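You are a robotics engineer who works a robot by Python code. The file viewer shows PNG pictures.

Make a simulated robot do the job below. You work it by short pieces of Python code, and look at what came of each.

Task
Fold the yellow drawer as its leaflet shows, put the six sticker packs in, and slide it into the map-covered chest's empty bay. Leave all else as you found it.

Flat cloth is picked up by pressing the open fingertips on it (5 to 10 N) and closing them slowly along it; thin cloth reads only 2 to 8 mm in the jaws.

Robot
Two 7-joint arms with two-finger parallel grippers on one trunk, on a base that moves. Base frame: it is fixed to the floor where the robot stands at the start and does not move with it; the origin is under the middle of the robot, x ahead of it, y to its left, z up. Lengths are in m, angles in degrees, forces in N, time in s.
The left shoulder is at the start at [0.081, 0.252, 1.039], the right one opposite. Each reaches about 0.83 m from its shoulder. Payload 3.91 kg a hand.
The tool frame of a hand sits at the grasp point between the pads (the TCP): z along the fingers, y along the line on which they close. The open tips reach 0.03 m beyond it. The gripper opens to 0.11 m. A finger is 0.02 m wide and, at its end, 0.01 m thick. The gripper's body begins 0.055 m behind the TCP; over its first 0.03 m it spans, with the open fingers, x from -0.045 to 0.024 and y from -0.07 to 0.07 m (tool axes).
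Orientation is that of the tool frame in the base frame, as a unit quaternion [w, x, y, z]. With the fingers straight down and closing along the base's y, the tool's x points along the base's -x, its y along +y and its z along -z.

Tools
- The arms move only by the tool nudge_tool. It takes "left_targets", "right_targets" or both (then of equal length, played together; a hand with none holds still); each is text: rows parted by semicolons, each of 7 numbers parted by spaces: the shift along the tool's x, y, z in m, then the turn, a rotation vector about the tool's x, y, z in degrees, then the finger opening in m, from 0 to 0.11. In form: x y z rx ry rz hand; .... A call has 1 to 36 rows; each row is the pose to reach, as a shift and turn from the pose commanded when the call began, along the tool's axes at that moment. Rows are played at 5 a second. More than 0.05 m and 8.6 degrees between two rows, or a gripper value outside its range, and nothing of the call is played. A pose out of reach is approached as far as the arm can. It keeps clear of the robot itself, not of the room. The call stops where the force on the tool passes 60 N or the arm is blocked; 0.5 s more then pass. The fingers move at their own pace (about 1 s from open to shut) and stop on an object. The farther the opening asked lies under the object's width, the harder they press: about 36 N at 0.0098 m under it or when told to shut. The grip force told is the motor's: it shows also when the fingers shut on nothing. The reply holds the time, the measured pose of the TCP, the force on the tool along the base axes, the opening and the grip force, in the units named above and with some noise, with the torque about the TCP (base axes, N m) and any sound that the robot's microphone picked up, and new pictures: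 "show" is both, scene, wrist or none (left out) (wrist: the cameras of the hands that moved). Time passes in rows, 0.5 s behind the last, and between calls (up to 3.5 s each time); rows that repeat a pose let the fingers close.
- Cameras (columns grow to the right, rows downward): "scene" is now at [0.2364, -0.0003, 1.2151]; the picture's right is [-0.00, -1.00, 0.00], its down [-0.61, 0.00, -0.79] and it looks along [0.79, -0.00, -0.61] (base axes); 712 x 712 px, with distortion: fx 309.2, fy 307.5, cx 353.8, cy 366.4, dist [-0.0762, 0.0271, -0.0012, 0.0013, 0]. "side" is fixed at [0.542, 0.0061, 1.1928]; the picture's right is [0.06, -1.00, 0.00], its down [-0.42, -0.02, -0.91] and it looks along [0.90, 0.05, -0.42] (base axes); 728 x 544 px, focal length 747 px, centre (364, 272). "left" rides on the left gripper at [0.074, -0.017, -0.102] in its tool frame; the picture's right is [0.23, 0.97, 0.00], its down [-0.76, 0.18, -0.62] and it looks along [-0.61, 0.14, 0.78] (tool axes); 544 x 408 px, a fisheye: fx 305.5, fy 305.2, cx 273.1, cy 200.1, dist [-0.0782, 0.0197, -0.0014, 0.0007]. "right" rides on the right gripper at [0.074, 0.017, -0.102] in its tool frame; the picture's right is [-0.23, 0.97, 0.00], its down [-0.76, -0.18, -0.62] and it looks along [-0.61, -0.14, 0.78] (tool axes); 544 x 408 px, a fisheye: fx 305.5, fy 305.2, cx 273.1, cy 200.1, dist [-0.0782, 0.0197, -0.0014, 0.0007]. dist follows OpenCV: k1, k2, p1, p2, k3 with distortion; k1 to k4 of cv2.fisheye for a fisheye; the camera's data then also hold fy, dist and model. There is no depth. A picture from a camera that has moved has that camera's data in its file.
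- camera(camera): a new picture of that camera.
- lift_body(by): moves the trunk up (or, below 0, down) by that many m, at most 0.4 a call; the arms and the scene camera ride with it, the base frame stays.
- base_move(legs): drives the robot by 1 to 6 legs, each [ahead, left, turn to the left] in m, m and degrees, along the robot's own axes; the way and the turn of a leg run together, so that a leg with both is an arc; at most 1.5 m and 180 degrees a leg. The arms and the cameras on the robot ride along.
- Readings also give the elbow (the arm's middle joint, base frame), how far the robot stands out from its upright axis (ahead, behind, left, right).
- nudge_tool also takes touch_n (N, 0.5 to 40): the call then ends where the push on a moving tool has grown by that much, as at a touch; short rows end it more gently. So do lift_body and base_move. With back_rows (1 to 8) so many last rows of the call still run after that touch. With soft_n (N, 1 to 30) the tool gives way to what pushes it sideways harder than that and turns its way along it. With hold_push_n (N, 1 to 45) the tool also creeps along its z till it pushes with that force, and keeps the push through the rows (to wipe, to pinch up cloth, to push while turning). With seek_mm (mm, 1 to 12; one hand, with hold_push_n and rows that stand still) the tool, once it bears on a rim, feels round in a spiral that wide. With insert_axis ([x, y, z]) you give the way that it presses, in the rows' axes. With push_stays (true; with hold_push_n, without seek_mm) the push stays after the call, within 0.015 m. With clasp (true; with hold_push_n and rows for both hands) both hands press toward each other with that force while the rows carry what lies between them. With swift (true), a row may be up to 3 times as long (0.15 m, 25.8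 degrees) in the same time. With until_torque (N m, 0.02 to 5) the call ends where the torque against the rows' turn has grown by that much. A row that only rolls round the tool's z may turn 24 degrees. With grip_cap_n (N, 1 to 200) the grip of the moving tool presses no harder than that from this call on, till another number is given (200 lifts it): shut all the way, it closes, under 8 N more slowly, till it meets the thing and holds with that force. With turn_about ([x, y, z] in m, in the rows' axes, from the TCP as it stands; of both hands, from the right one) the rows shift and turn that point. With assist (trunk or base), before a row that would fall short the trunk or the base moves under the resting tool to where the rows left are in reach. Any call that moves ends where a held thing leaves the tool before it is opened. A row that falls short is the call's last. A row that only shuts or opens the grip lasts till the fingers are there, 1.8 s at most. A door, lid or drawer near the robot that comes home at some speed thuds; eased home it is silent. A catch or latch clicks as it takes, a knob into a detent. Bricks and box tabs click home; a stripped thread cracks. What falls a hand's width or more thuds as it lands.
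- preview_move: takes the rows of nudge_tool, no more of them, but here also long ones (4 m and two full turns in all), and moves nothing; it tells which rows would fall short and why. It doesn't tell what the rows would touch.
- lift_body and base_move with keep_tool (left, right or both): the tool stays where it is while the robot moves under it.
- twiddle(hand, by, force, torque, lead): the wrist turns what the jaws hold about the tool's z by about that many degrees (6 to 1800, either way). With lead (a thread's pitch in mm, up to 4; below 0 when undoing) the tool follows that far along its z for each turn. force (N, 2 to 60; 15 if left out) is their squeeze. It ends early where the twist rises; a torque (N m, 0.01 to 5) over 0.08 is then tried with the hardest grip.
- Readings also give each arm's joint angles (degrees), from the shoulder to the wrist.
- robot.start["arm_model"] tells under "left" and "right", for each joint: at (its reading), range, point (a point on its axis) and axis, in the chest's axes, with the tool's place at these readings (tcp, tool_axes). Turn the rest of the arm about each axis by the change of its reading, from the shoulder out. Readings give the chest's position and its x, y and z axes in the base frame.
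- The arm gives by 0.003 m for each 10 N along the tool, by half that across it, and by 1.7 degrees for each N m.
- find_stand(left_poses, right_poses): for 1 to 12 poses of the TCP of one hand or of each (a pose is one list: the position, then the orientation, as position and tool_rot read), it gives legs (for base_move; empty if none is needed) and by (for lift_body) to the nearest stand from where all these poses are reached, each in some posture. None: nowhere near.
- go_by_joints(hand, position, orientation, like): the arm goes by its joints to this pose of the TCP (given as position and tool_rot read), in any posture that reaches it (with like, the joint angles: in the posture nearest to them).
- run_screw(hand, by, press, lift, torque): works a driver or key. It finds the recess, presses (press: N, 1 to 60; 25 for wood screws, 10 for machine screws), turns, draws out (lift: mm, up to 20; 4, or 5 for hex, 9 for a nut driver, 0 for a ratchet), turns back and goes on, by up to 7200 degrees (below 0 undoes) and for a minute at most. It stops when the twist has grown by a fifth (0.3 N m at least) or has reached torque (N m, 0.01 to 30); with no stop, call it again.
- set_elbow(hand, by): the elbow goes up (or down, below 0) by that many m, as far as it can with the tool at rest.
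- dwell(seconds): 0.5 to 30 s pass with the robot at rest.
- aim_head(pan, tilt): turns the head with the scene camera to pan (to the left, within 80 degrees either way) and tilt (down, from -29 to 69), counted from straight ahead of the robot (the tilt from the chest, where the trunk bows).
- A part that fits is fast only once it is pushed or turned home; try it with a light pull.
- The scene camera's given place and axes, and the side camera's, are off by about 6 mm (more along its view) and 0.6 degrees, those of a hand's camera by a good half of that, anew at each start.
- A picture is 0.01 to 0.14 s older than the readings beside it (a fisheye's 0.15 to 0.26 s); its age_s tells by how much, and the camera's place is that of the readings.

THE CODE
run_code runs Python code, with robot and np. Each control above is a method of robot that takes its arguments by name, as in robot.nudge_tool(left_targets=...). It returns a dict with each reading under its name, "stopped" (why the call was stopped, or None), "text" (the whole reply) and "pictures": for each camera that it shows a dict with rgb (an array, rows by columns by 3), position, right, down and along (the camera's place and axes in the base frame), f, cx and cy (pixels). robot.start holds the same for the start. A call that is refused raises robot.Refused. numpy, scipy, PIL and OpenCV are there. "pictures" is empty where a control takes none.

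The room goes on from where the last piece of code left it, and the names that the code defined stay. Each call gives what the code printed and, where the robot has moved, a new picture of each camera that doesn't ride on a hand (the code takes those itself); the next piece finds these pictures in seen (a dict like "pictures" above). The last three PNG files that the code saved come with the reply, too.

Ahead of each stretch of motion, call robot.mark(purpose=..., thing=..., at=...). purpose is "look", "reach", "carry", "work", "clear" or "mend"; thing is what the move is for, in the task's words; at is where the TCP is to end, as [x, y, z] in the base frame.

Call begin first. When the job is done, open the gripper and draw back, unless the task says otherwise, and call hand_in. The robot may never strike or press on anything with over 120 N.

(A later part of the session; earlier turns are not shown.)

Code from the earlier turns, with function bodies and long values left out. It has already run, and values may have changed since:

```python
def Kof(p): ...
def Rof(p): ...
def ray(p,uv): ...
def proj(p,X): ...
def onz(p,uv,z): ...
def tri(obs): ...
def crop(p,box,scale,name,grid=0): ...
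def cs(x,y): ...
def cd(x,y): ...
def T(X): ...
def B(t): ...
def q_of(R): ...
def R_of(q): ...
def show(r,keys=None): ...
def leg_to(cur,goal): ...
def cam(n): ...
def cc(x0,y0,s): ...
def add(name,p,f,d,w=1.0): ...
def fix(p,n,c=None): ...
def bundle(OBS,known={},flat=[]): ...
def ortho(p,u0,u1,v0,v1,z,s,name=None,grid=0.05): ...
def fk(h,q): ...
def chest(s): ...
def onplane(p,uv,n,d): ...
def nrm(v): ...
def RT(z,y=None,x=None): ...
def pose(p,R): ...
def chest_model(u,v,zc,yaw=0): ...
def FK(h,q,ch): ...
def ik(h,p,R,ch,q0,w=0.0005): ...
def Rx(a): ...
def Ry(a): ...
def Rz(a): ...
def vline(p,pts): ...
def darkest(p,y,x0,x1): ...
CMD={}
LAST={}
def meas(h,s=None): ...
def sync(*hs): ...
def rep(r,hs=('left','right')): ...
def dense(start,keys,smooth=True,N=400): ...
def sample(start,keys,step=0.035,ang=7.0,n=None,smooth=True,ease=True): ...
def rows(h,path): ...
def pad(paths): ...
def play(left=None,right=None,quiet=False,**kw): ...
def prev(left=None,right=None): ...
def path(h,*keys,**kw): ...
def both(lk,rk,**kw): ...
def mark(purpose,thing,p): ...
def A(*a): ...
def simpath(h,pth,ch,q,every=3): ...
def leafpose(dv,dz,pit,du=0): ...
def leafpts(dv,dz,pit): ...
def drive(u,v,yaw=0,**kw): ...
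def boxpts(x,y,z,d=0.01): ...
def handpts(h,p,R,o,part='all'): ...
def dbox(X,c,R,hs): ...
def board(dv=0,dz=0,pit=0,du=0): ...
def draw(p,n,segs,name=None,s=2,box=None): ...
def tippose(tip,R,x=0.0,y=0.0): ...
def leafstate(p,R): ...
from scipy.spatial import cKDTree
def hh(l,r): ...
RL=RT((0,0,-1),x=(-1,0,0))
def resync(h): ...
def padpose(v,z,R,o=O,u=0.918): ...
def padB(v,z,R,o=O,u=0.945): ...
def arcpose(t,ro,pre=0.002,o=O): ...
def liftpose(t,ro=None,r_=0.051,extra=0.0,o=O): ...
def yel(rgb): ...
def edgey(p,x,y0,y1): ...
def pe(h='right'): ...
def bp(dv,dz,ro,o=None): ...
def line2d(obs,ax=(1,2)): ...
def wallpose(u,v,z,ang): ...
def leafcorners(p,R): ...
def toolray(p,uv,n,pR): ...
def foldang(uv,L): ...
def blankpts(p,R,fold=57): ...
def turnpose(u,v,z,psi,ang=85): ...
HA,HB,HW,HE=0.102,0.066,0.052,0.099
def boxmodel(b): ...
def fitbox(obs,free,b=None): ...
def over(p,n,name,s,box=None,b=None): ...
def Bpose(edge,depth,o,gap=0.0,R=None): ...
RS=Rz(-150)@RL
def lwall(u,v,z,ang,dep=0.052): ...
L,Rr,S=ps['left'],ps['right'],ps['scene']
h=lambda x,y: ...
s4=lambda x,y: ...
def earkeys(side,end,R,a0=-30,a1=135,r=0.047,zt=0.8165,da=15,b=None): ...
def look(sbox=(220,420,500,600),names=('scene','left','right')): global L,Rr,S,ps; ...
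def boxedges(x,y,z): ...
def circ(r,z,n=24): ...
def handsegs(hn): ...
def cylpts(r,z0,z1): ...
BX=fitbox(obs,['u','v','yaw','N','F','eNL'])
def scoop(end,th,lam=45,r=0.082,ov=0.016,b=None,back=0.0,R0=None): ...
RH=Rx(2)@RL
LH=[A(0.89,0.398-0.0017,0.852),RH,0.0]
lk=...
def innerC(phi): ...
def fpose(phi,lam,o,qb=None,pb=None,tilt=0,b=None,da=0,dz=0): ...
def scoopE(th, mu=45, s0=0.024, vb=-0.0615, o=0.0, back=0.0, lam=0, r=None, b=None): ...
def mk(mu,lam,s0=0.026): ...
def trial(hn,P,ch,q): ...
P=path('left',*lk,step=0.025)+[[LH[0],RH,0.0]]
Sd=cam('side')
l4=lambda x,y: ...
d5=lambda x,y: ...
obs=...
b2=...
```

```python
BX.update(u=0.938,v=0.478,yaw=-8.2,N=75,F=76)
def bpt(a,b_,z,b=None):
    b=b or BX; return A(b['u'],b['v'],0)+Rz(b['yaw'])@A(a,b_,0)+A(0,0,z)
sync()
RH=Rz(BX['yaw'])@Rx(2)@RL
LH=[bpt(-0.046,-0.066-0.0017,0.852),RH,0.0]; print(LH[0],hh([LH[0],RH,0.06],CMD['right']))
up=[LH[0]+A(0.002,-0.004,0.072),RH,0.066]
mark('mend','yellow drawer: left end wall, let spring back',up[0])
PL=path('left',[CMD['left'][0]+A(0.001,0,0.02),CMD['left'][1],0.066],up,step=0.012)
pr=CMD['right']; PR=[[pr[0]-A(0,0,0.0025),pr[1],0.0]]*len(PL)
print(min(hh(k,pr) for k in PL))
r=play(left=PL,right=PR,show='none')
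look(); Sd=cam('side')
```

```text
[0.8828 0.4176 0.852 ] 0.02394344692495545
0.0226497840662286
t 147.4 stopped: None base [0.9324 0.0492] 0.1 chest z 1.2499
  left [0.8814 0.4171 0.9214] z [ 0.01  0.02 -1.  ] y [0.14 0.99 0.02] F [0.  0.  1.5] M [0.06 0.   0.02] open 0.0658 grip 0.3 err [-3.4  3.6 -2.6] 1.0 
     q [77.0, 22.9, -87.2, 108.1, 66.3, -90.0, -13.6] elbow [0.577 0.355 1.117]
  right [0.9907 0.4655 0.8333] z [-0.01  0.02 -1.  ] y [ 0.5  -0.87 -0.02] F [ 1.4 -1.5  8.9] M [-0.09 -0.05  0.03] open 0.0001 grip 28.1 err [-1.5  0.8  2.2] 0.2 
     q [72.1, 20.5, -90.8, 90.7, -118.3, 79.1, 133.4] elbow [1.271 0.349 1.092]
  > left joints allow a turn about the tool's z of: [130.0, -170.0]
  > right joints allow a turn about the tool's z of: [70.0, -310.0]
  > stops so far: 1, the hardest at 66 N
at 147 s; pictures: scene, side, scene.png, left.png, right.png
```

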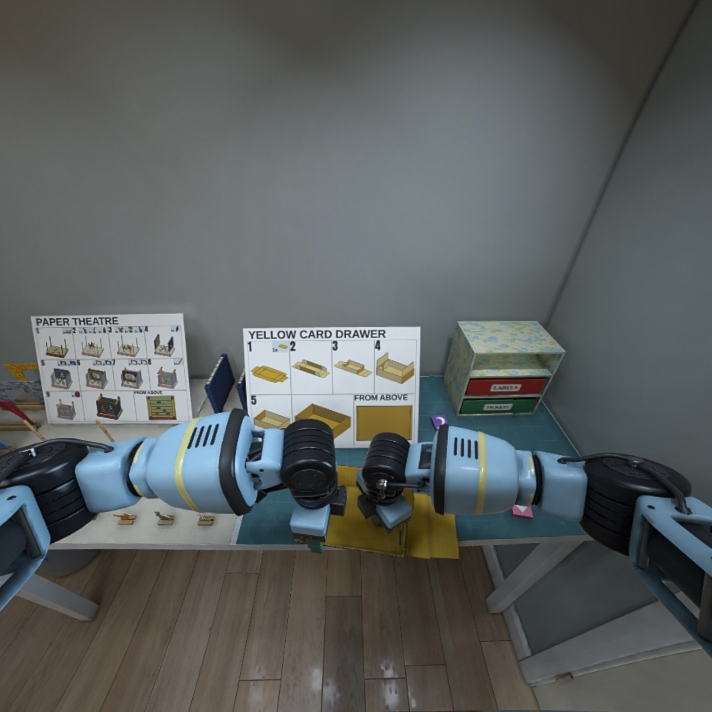

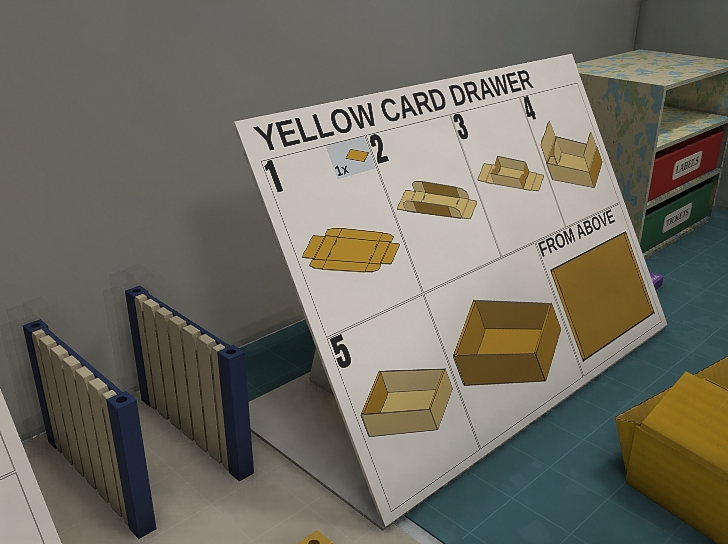

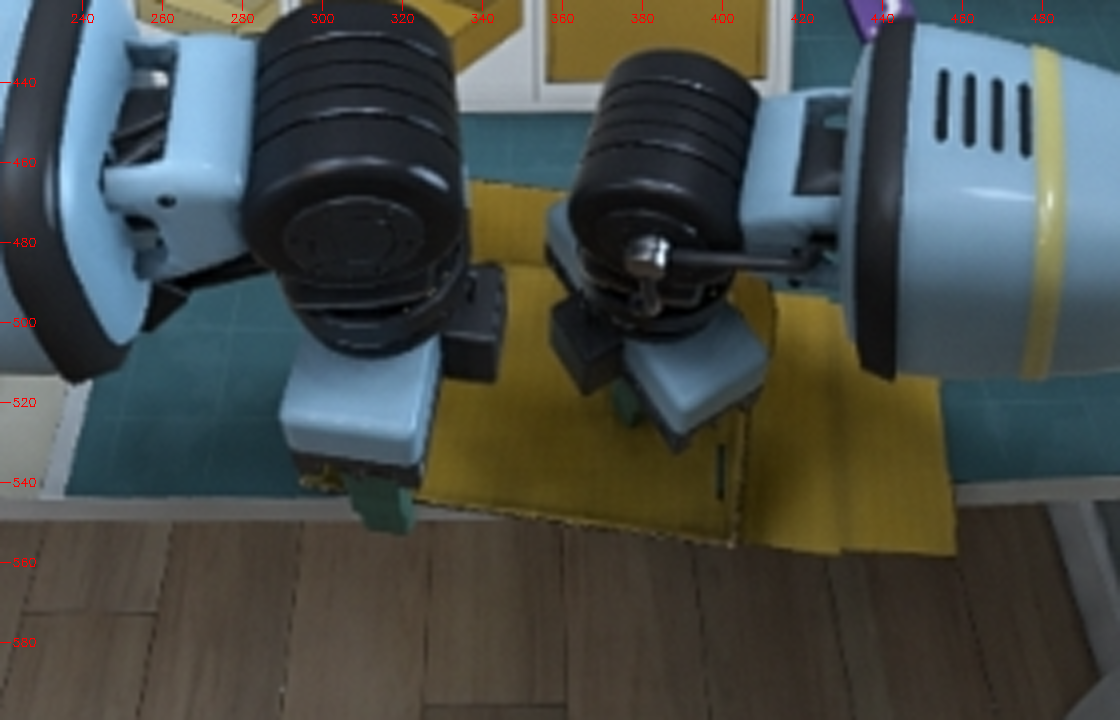

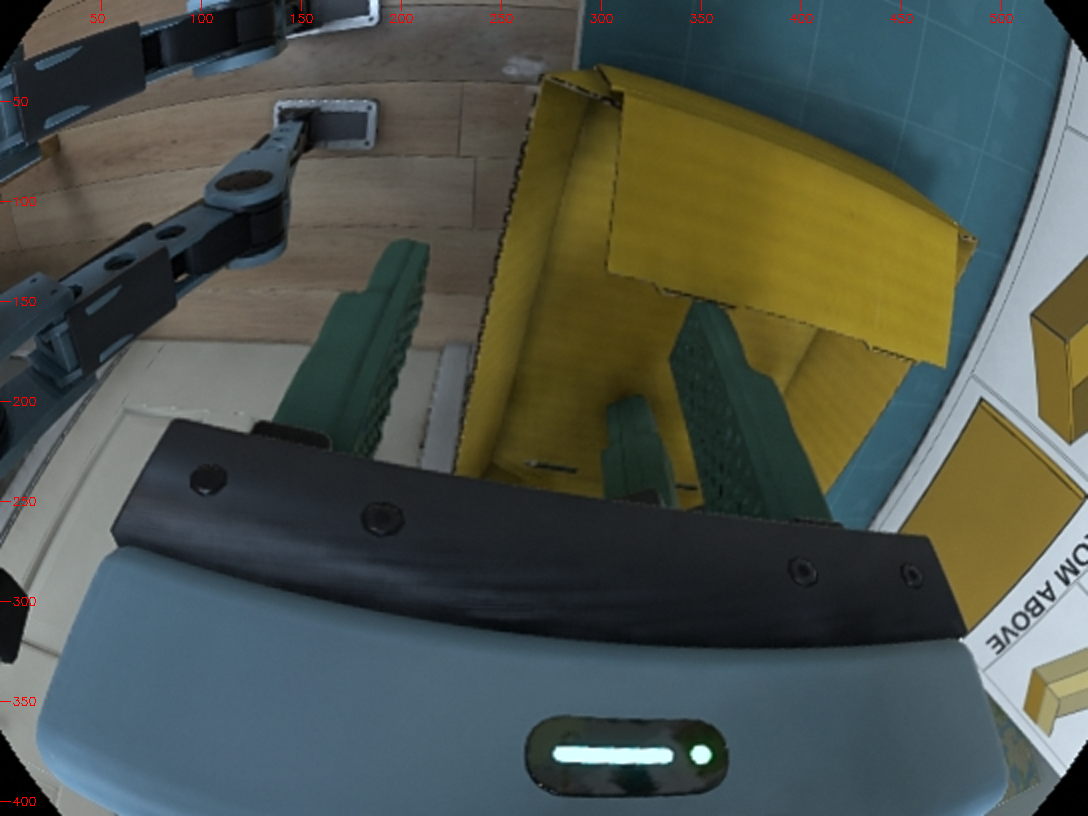

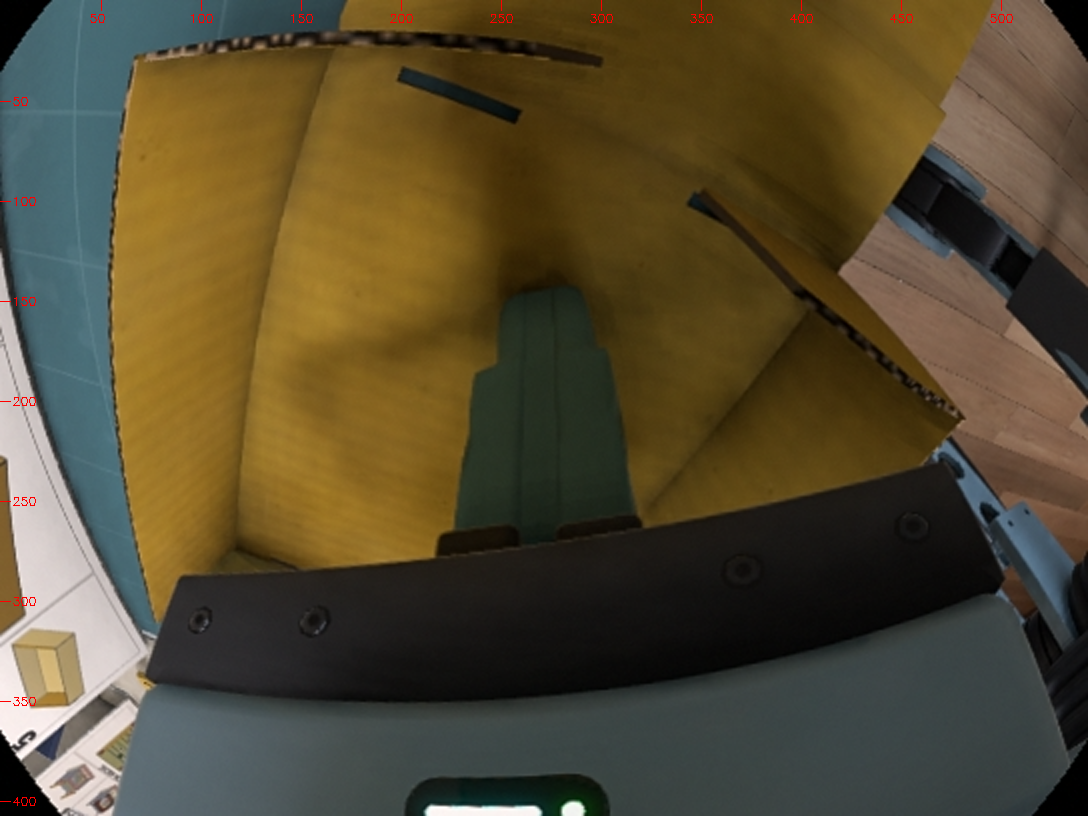

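```python
def boxmodel(b):
    out={}; M=Rz(b['yaw']); c=A(b['u'],b['v'],b['z']); W=lambda X:c+np.array(X,float)@M.T
    out['floor']=W([(-HA,-HB,0),(HA,-HB,0),(HA,HB,0),(-HA,HB,0),(-HA,-HB,0)])
    for sn,sb in(('N',-1),('F',1)):
        t=np.radians(b[sn]); w=A(0,sb*np.cos(t),np.sin(t)); nin=A(0,-sb*np.sin(t),np.cos(t)); o=A(0,sb*HB,0)
        out[sn]=W([o+A(-HE,0,0),o+A(-HE,0,0)+w*HW,o+A(HE,0,0)+w*HW,o+A(HE,0,0)])
        for en,sa in(('L',-1),('R',1)):
            e=np.radians(b['e'+sn+en]); d=A(sa,0,0)*np.cos(e)+nin*np.sin(e); oe=o+A(sa*HE,0,0)
            out['e'+sn+en]=W([oe+d*x+w*y for x,y in((0,0.051),(0.037,0.049),(0.0625,0.036),(0.0625,0.007),(0.057,0.0025),(0,0.0025))])
    for en,sa in(('L',-1),('R',1)):
        o=A(sa*HA,0,0); t=0
        for nm,L_,h0,h1 in(('o',0.0515,0.0655,0.0655),('s',0.006,0.0625,0.0625),('i',0.05,0.0625,0.0615)):
            t+=np.radians(b[nm+en]); o2=o+L_*A(sa*np.cos(t),0,np.sin(t))
            out[nm+en]=W([o+A(0,-h0,0),o2+A(0,-h1,0),o2+A(0,h1,0),o+A(0,h0,0)]); o=o2
        for sb,n in((-1,'n'),(1,'f')): out['slot'+en+n]=W([(sa*0.097,sb*0.0215,0),(sa*0.097,sb*0.0485,0)])
    return out
crop(Sd,(590,330,728,544),5,'/tmp/side.png',20)
obs=[(L,'left','oL',0,h(598,64)),(L,'left','iL',0,h(623,92)),(L,'left','iL',1,h(608,271)),(L,'left','iL',2,h(946,367)),(L,'left','iL',3,h(957,230)),(L,'left','N',1,h(543,76)),(L,'left','N',(1,2),h(462,440)),(L,'left','F',1,h(977,238)),
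 (Rr,'right','slotRf',0,h(519,117)),(Rr,'right','slotRf',1,h(400,74)),(Rr,'right','F',2,h(135,58)),(Rr,'right','N',2,h(962,418)),(Rr,'right','eNR',3,h(702,194)),(Rr,'right','eFR',3,h(602,62)),
 (S,'scene','iR',1,s4(956,554)),(S,'scene','slotRn',1,s4(719,498)),(Sd,'side','F',1,(615,418)),(Sd,'side','oL',3,(626,480)),(Sd,'side','iL',2,(685,372)),(Sd,'side','iL',3,(640,425))]
b2=fitbox(obs,['u','v','yaw','N','F','oL','iL','eNR','eFR'],dict(BX,oL=95,sL=5,iL=40,eFL=100,eNL=100))
over(L,'left','/tmp/left.png',2,b=b2); over(Sd,'side','/tmp/side.png',5,(590,330,728,544),b=b2)
m=boxmodel(b2); print(m['iL']); p,R=meas('left'); print('finger tip corners',[(p+R@A(x,0.0339+0.005,0.03)).round(4) for x in(0.01,-0.01)])
```

```text
{'u': 0.9373, 'v': 0.4789, 'yaw': -8.2103, 'N': 66.9169, 'F': 68.6638, 'oL': 93.7135, 'iL': 45.8924, 'eNR': 85.4553, 'eFR': 73.3013} res [ 0.8 -4.   1.6  1.1 -4.  -0.1  1.3  0.5  1.5 -1.1 -2.  -5.3 -1.9  3.7 -1.6 -0.6 -3.2  1.7 -2.4  2.4 -1.4  2.6 -2.4 -2.8 -1.9  1.1  0.2 -1.4 -0.1 -1.5  0.1
 -2.5  0.7 -3.9  5.2 -2.6  0.2  0.9 -1.8]
[[0.8316 0.431  0.861 ]
 [0.8721 0.4262 0.89  ]
 [0.8897 0.5479 0.89  ]
 [0.8495 0.5547 0.861 ]]
finger tip corners [array([0.8772, 0.4575, 0.892 ]), array([0.897 , 0.4547, 0.8921])]
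at 147 s; pictures: left.png, side.png
```

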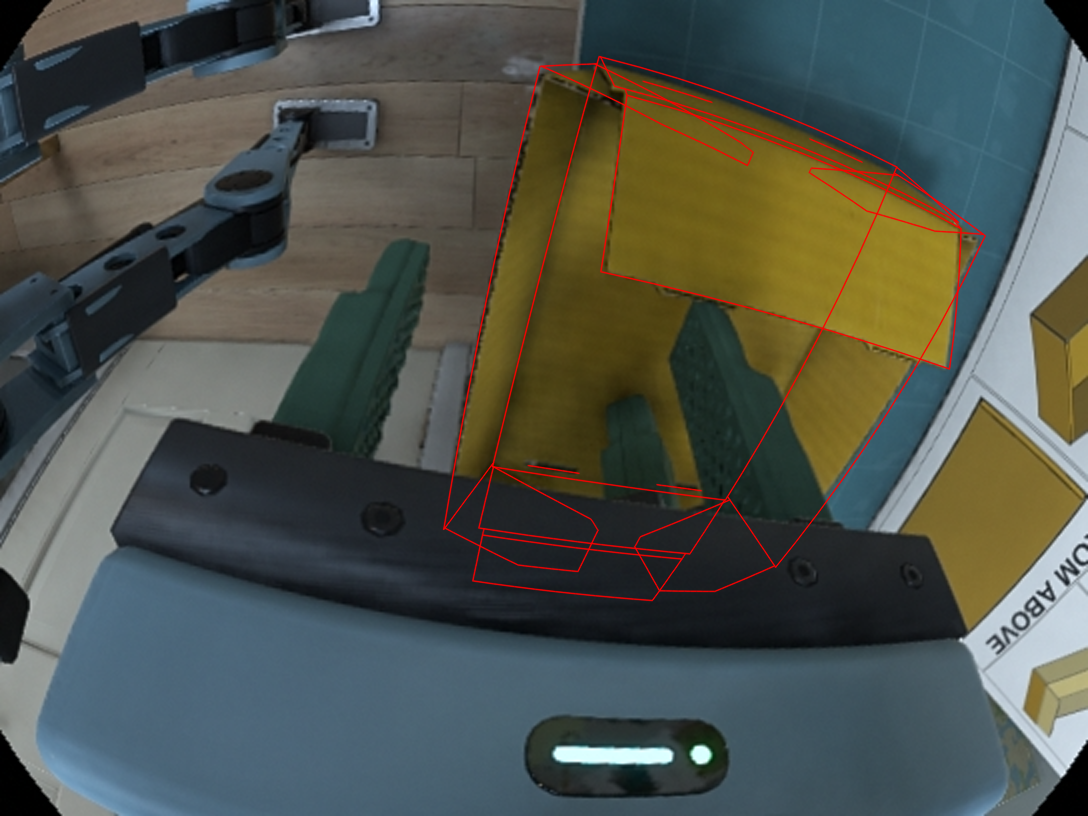

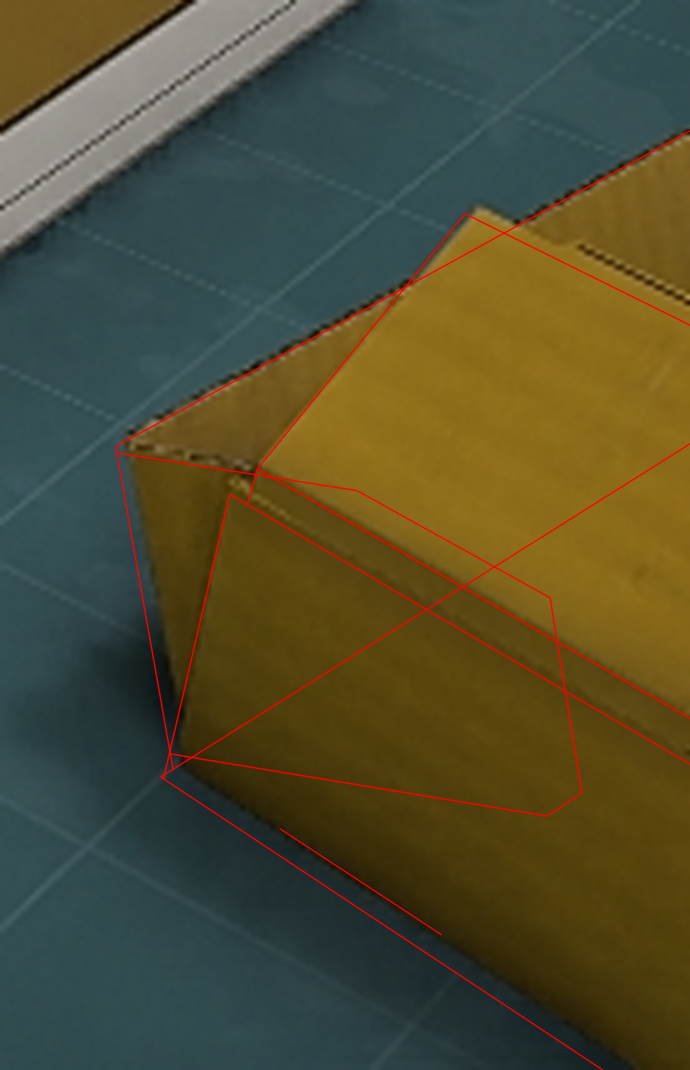

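```python
BX.update(u=0.9373,v=0.4785,N=67,F=68)
LH=[bpt(-0.038,-0.066-0.0017,0.852),RH,0.0]; print(LH[0],hh([LH[0],RH,0.06],CMD['right']))
up=[LH[0]+A(0.003,-0.005,0.084),RH,0.066]
mark('mend','yellow drawer: left end wall, let spring back',up[0])
r=play(left=path('left',up,step=0.012),show='none')
look(names=('left',)); Sd=cam('side'); crop(Sd,(590,330,728,544),5,'/tmp/side.png',20);
```

```text
[0.89   0.4169 0.852 ] 0.017765959092131616
t 148.1 stopped: None base [0.9324 0.0492] 0.1 chest z 1.2499
  left [0.8907 0.4151 0.9332] z [ 0.01  0.02 -1.  ] y [0.14 0.99 0.02] F [0.1 0.5 0.3] M [ 0.01  0.01 -0.01] open 0.0656 grip 0.0 err [-2.3  3.2 -2.8] 1.1 
     q [77.9, 21.6, -86.4, 108.1, 67.4, -91.3, -12.6] elbow [0.588 0.36  1.123]
  > left joints allow a turn about the tool's z of: [130.0, -170.0]
  > stops so far: 1, the hardest at 66 N
at 148 s; pictures: scene, side, left.png, side.png
```

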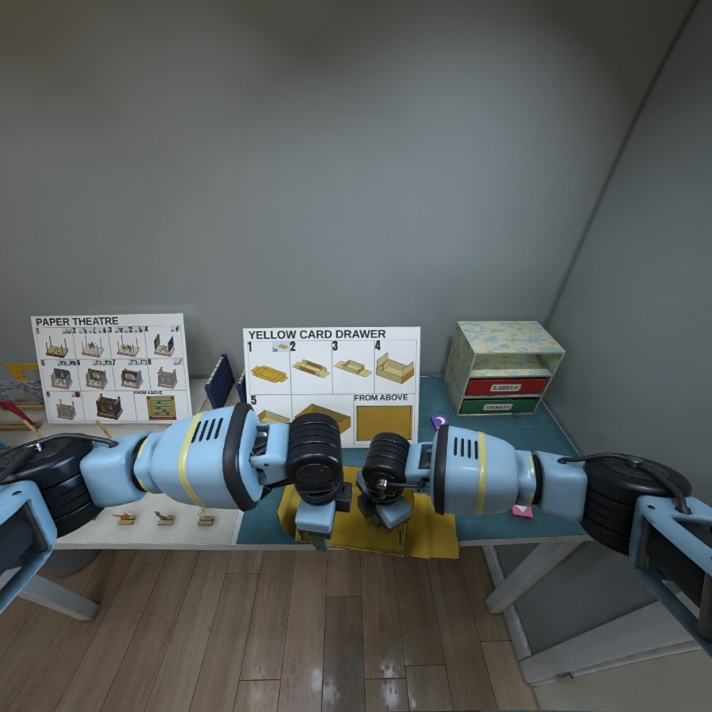

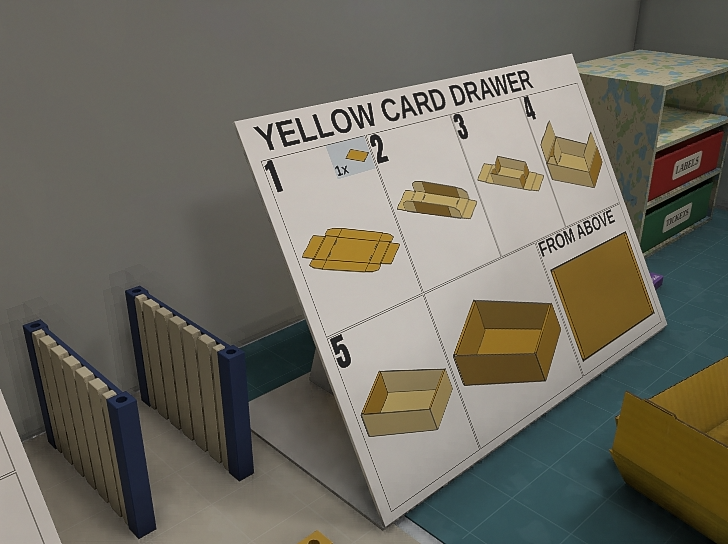

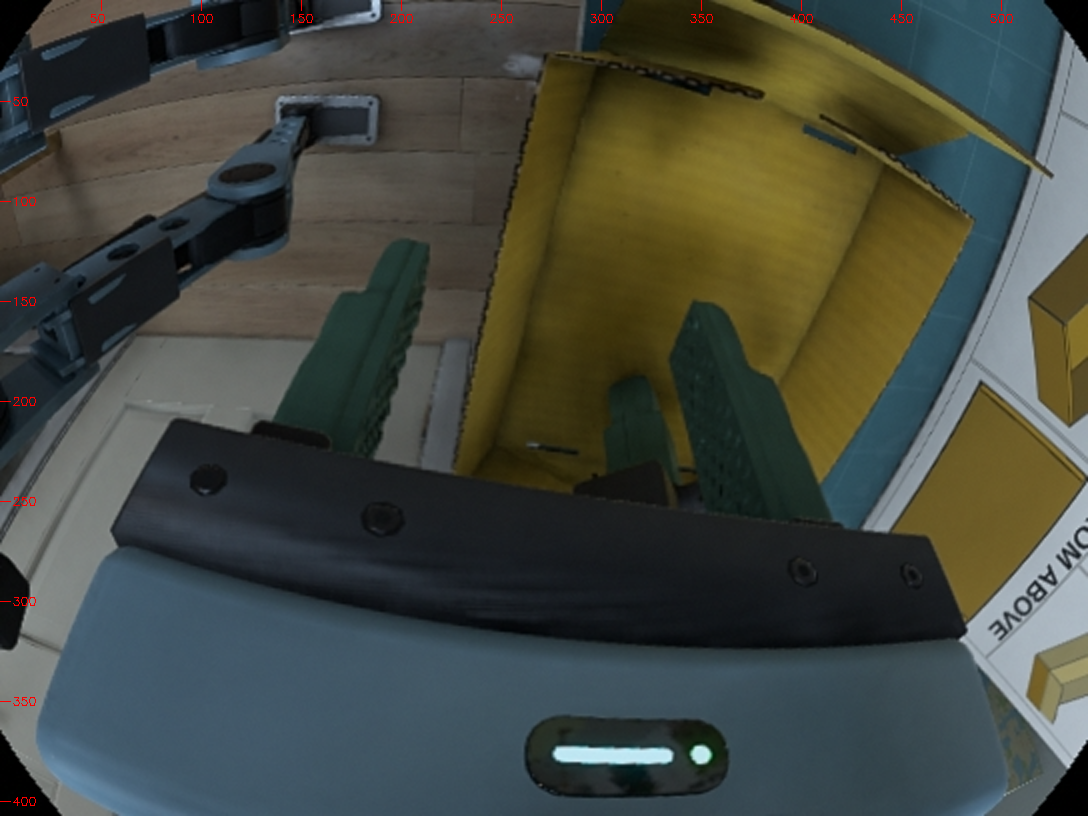

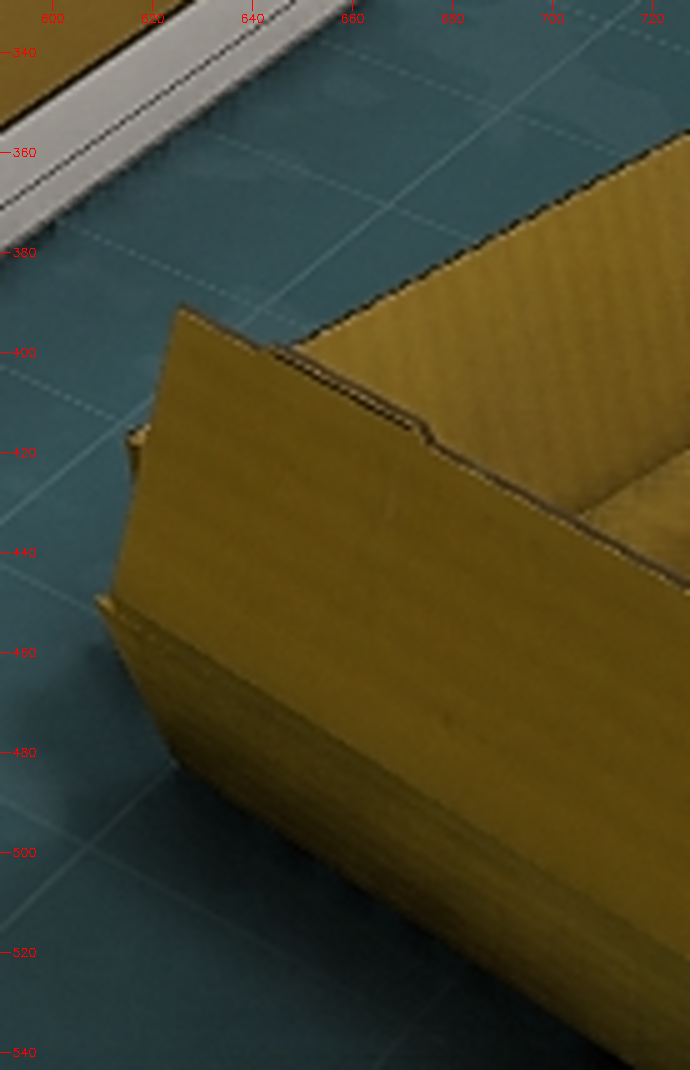

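```python
obs=[(L,'left','N',1,h(547,56)),(L,'left','N',(1,2),h(462,440)),(L,'left','F',1,h(973,220)),(L,'left','slotLf',0,h(803,128)),(L,'left','slotLf',1,h(856,151)),(L,'left','slotLn',0,h(710,91)),(L,'left','eNL',3,h(764,96)),(L,'left','eFL',3,h(822,117)),(L,'left','iL',2,h(1052,175)),(L,'left','slotRn',0,h(578,451)),(L,'left','slotRn',1,h(527,445)),
 (Sd,'side','oL',2,d5(98,598)),(Sd,'side','iL',2,d5(180,306)),(Sd,'side','oL',3,d5(178,765)),(Rr,'right','slotRf',0,h(519,117)),(Rr,'right','slotRf',1,h(400,74))]
BX=fitbox(obs,['u','v','yaw','N','F','oL','iL','eNL','eFL'],dict(BX,oL=60,sL=3,iL=30,eFL=88,eNL=88))
RH=Rz(BX['yaw'])@Rx(2)@RL
LH=[bpt(-0.040,-0.066-0.0017,0.852),RH,0.0]; print(LH[0])
sync('left')
mark('reach','yellow drawer: near side wall, to hold it upright',LH[0])
P=path('left',[LH[0]+A(0,-0.003,0.04),RH,0.066],[LH[0],RH,0.06],step=0.025)
r=play(left=P,show='none',touch_n=None) if 0 else play(left=P+[[LH[0],RH,0.0]],show='none')
look()
```

```text
{'u': 0.9397, 'v': 0.4791, 'yaw': -8.283, 'N': 68.3205, 'F': 64.7722, 'oL': 58.7463, 'iL': 31.875, 'eNL': 87.5543, 'eFL': 86.2686} res [ 1.8 -5.9 -0.4  1.5 -4.4 -0.1 -4.5 -1.1 -4.6 -0.6 -3.9 -0.7 -0.2  0.1  0.1 -1.5 -1.6  1.3 -1.7  1.7 -2.9 -0.2  0.7 -0.1 -3.1 -1.9  0.8  0.7 -8.1  2.7 -7.4]
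[0.8903 0.4179 0.852 ]
t 151.4 stopped: None base [0.9324 0.0492] 0.1 chest z 1.2507
  left [0.8904 0.4175 0.8495] z [-0.    0.04 -1.  ] y [0.14 0.99 0.04] F [1.3 1.7 0.6] M [ 0.1  -0.06  0.04] open 0.0013 grip 31.4 err [ 0.1 -0.4 -2.5] 0.4 
     q [71.4, 20.0, -92.4, 100.1, 58.6, -83.0, -15.5] elbow [0.593 0.346 1.089]
  > left joints allow a turn about the tool's z of: [130.0, -170.0]
  > stops so far: 1, the hardest at 66 N
at 151 s; pictures: scene, side, scene.png, left.png, right.png
```

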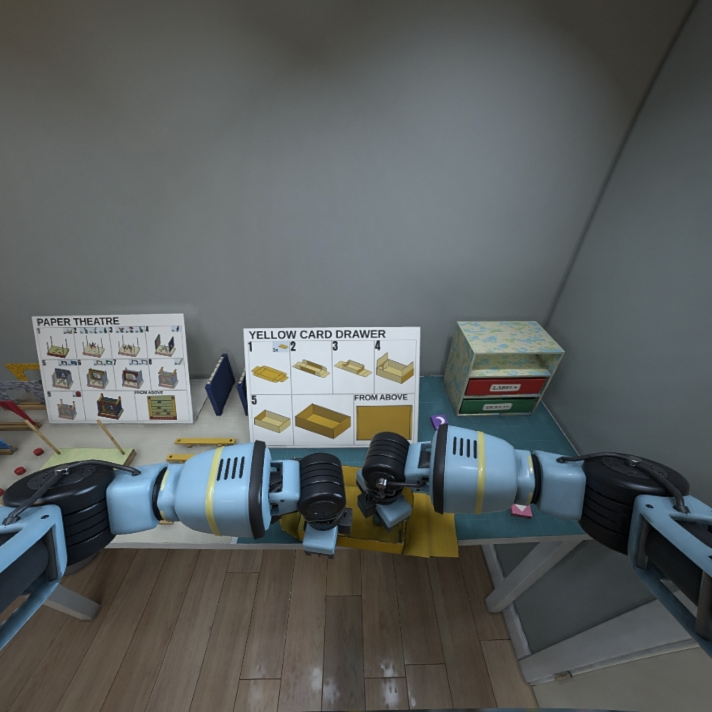

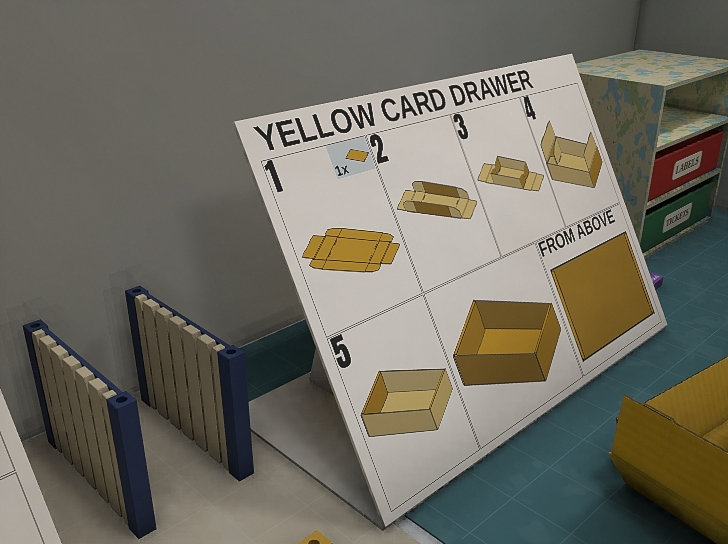

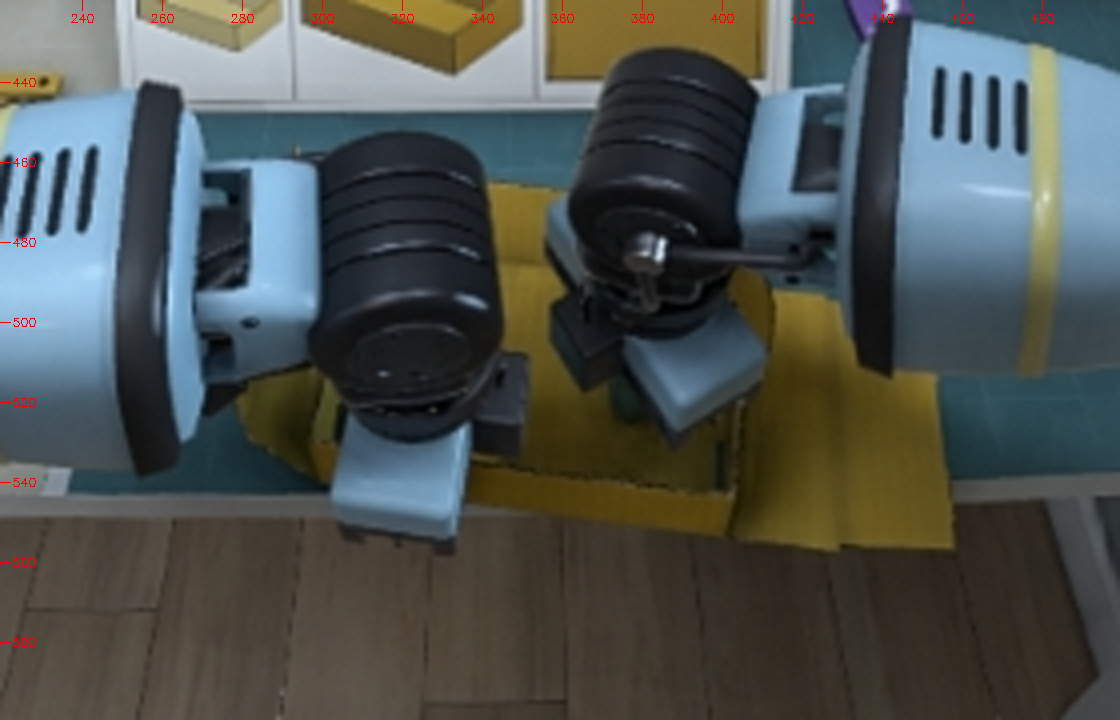

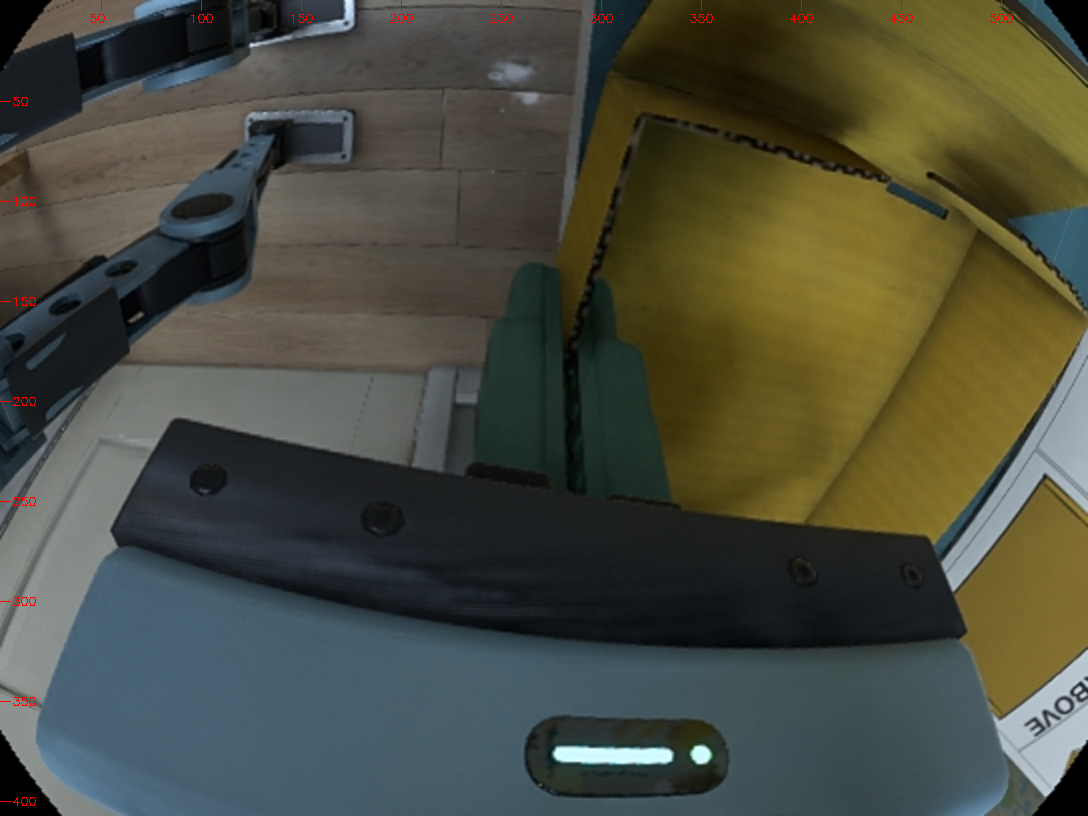

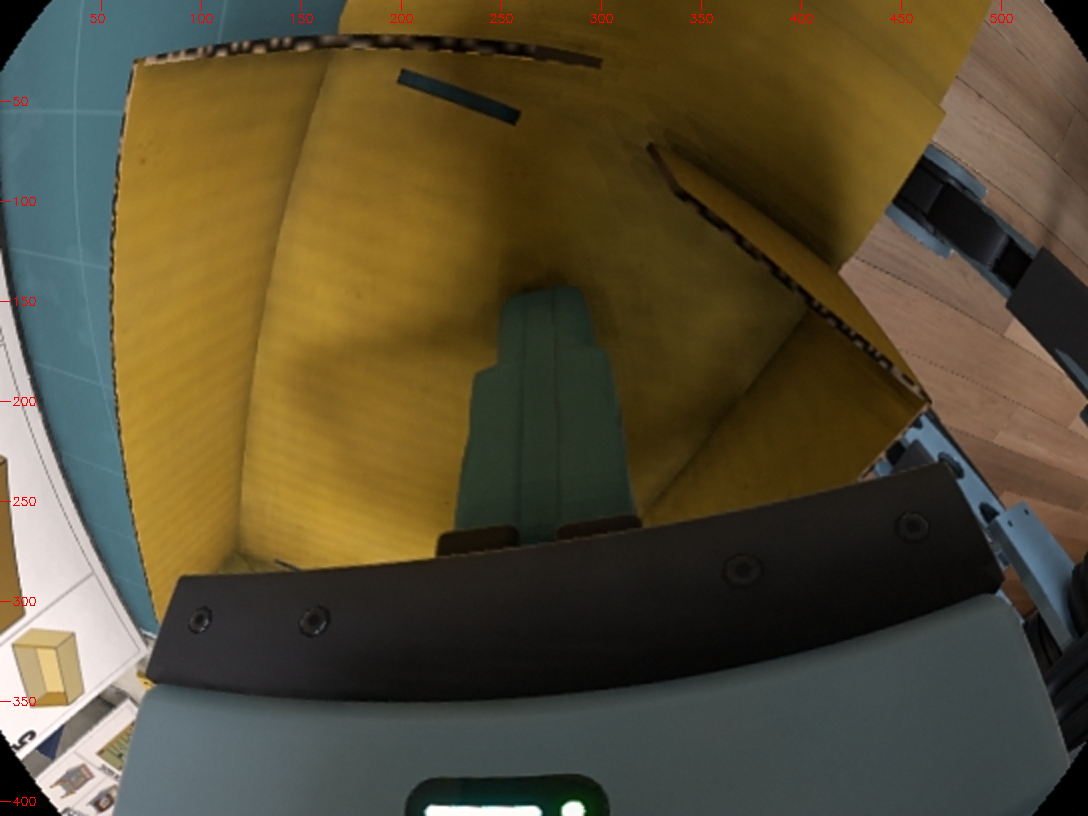

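```python
def yawed(k,b=None):
    b=b or BX; c=A(b['u'],b['v'],0); M=Rz(b['yaw']); return [c+M@(k[0]-c),M@k[1],k[2]]
def panelpts(b,parts=None,d=0.003):
    out={}
    for k,P in boxmodel(b).items():
        if k.startswith('slot') or k=='floor' or (parts and k not in parts): continue
        pts=[]
        for i in range(1,len(P)-1):
            n=int(max(np.linalg.norm(P[i]-P[0]),np.linalg.norm(P[i+1]-P[0]))/d)+2
            s,t=np.meshgrid(np.linspace(0,1,n),np.linspace(0,1,n)); m=s+t<=1.0001
            pts.append(P[0]+np.outer(s[m],P[i]-P[0])+np.outer(t[m],P[i+1]-P[0]))
        out[k]=np.vstack(pts)
    return out
def clear(hn,P,b=None,parts=None,sub=3):
    PP=panelpts(b or BX,parts); tr_={k:cKDTree(v) for k,v in PP.items()}; best={k:(9,0) for k in PP}
    Q=[P[0]]
    for a,c in zip(P[:-1],P[1:]): Q+=sample(a,[c],n=sub,ease=False)
    for i,k in enumerate(Q):
        X=handpts(hn,*k)
        for nm,t in tr_.items():
            d=t.query(X,distance_upper_bound=0.05)[0].min()
            if d<best[nm][0]: best[nm]=(d,i/sub)
    print({k:(round(v[0]*1000,1),round(v[1],1)) for k,v in best.items() if v[0]<0.03})
BX.update(N=88,u=0.9375,v=0.479)
sync('right'); RS1=CMD['right'][1]
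mid=[A(1.075,0.445,0.912),Rz(55)@RS,0.0]
P=path('right',[A(0.995,0.465,0.875),Rz(8)@RS,0.0],[A(1.02,0.46,0.906),Rz(24)@RS,0.0],mid,step=0.025)
clear('right',P); print(min(hh(CMD['left'],k) for k in P))
mark('reach','yellow drawer: right end wall',mid[0])
r=play(right=P,show='none')
r=drive(0.85,0.072,keep_tool='both')
look()
```

```text
{'eNR': (np.float64(25.9), 4.3)}
0.016782591242843092
t 153.8 stopped: None base [0.9324 0.0492] 0.1 chest z 1.2507
  right [1.075  0.4445 0.909 ] z [ 0. -0. -1.] y [ 1.   -0.09  0.  ] F [-0.4 -0.1 -0.1] M [0.01 0.01 0.01] open 0.0001 grip 27.7 err [-0.  -0.5 -3. ] 0.3 
     q [81.2, 36.5, -92.6, 108.4, -109.0, 81.8, 78.7] elbow [1.358 0.332 1.151]
  > right joints allow a turn about the tool's z of: [110.0, -250.0]
  > stops so far: 1, the hardest at 66 N
t 156.2 stopped: None base [0.8503 0.0729] 0.1 chest z 1.2518
  left [0.8899 0.4176 0.8496] z [-0.    0.04 -1.  ] y [0.14 0.99 0.04] F [-0.3  0.  -0.8] M [0.04 0.03 0.  ] open 0.0012 grip 31.2 err [0. 0. 0.] 0.0 
     q [69.9, 7.2, -92.4, 93.2, 57.2, -85.9, -10.2] elbow [0.586 0.376 1.076]
  right [1.0758 0.4443 0.9092] z [ 0. -0. -1.] y [ 1.   -0.09  0.  ] F [-0.2 -0.4  0. ] M [ 0.03 -0.02  0.01] open 0.0001 grip 27.8 err [0. 0. 0.] 0.0 
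     q [81.1, 50.9, -93.8, 116.2, -109.3, 78.9, 72.8] elbow [1.342 0.307 1.17 ]
  > stops so far: 1, the hardest at 66 N
at 156 s; pictures: scene, side, scene.png, left.png, right.png
```

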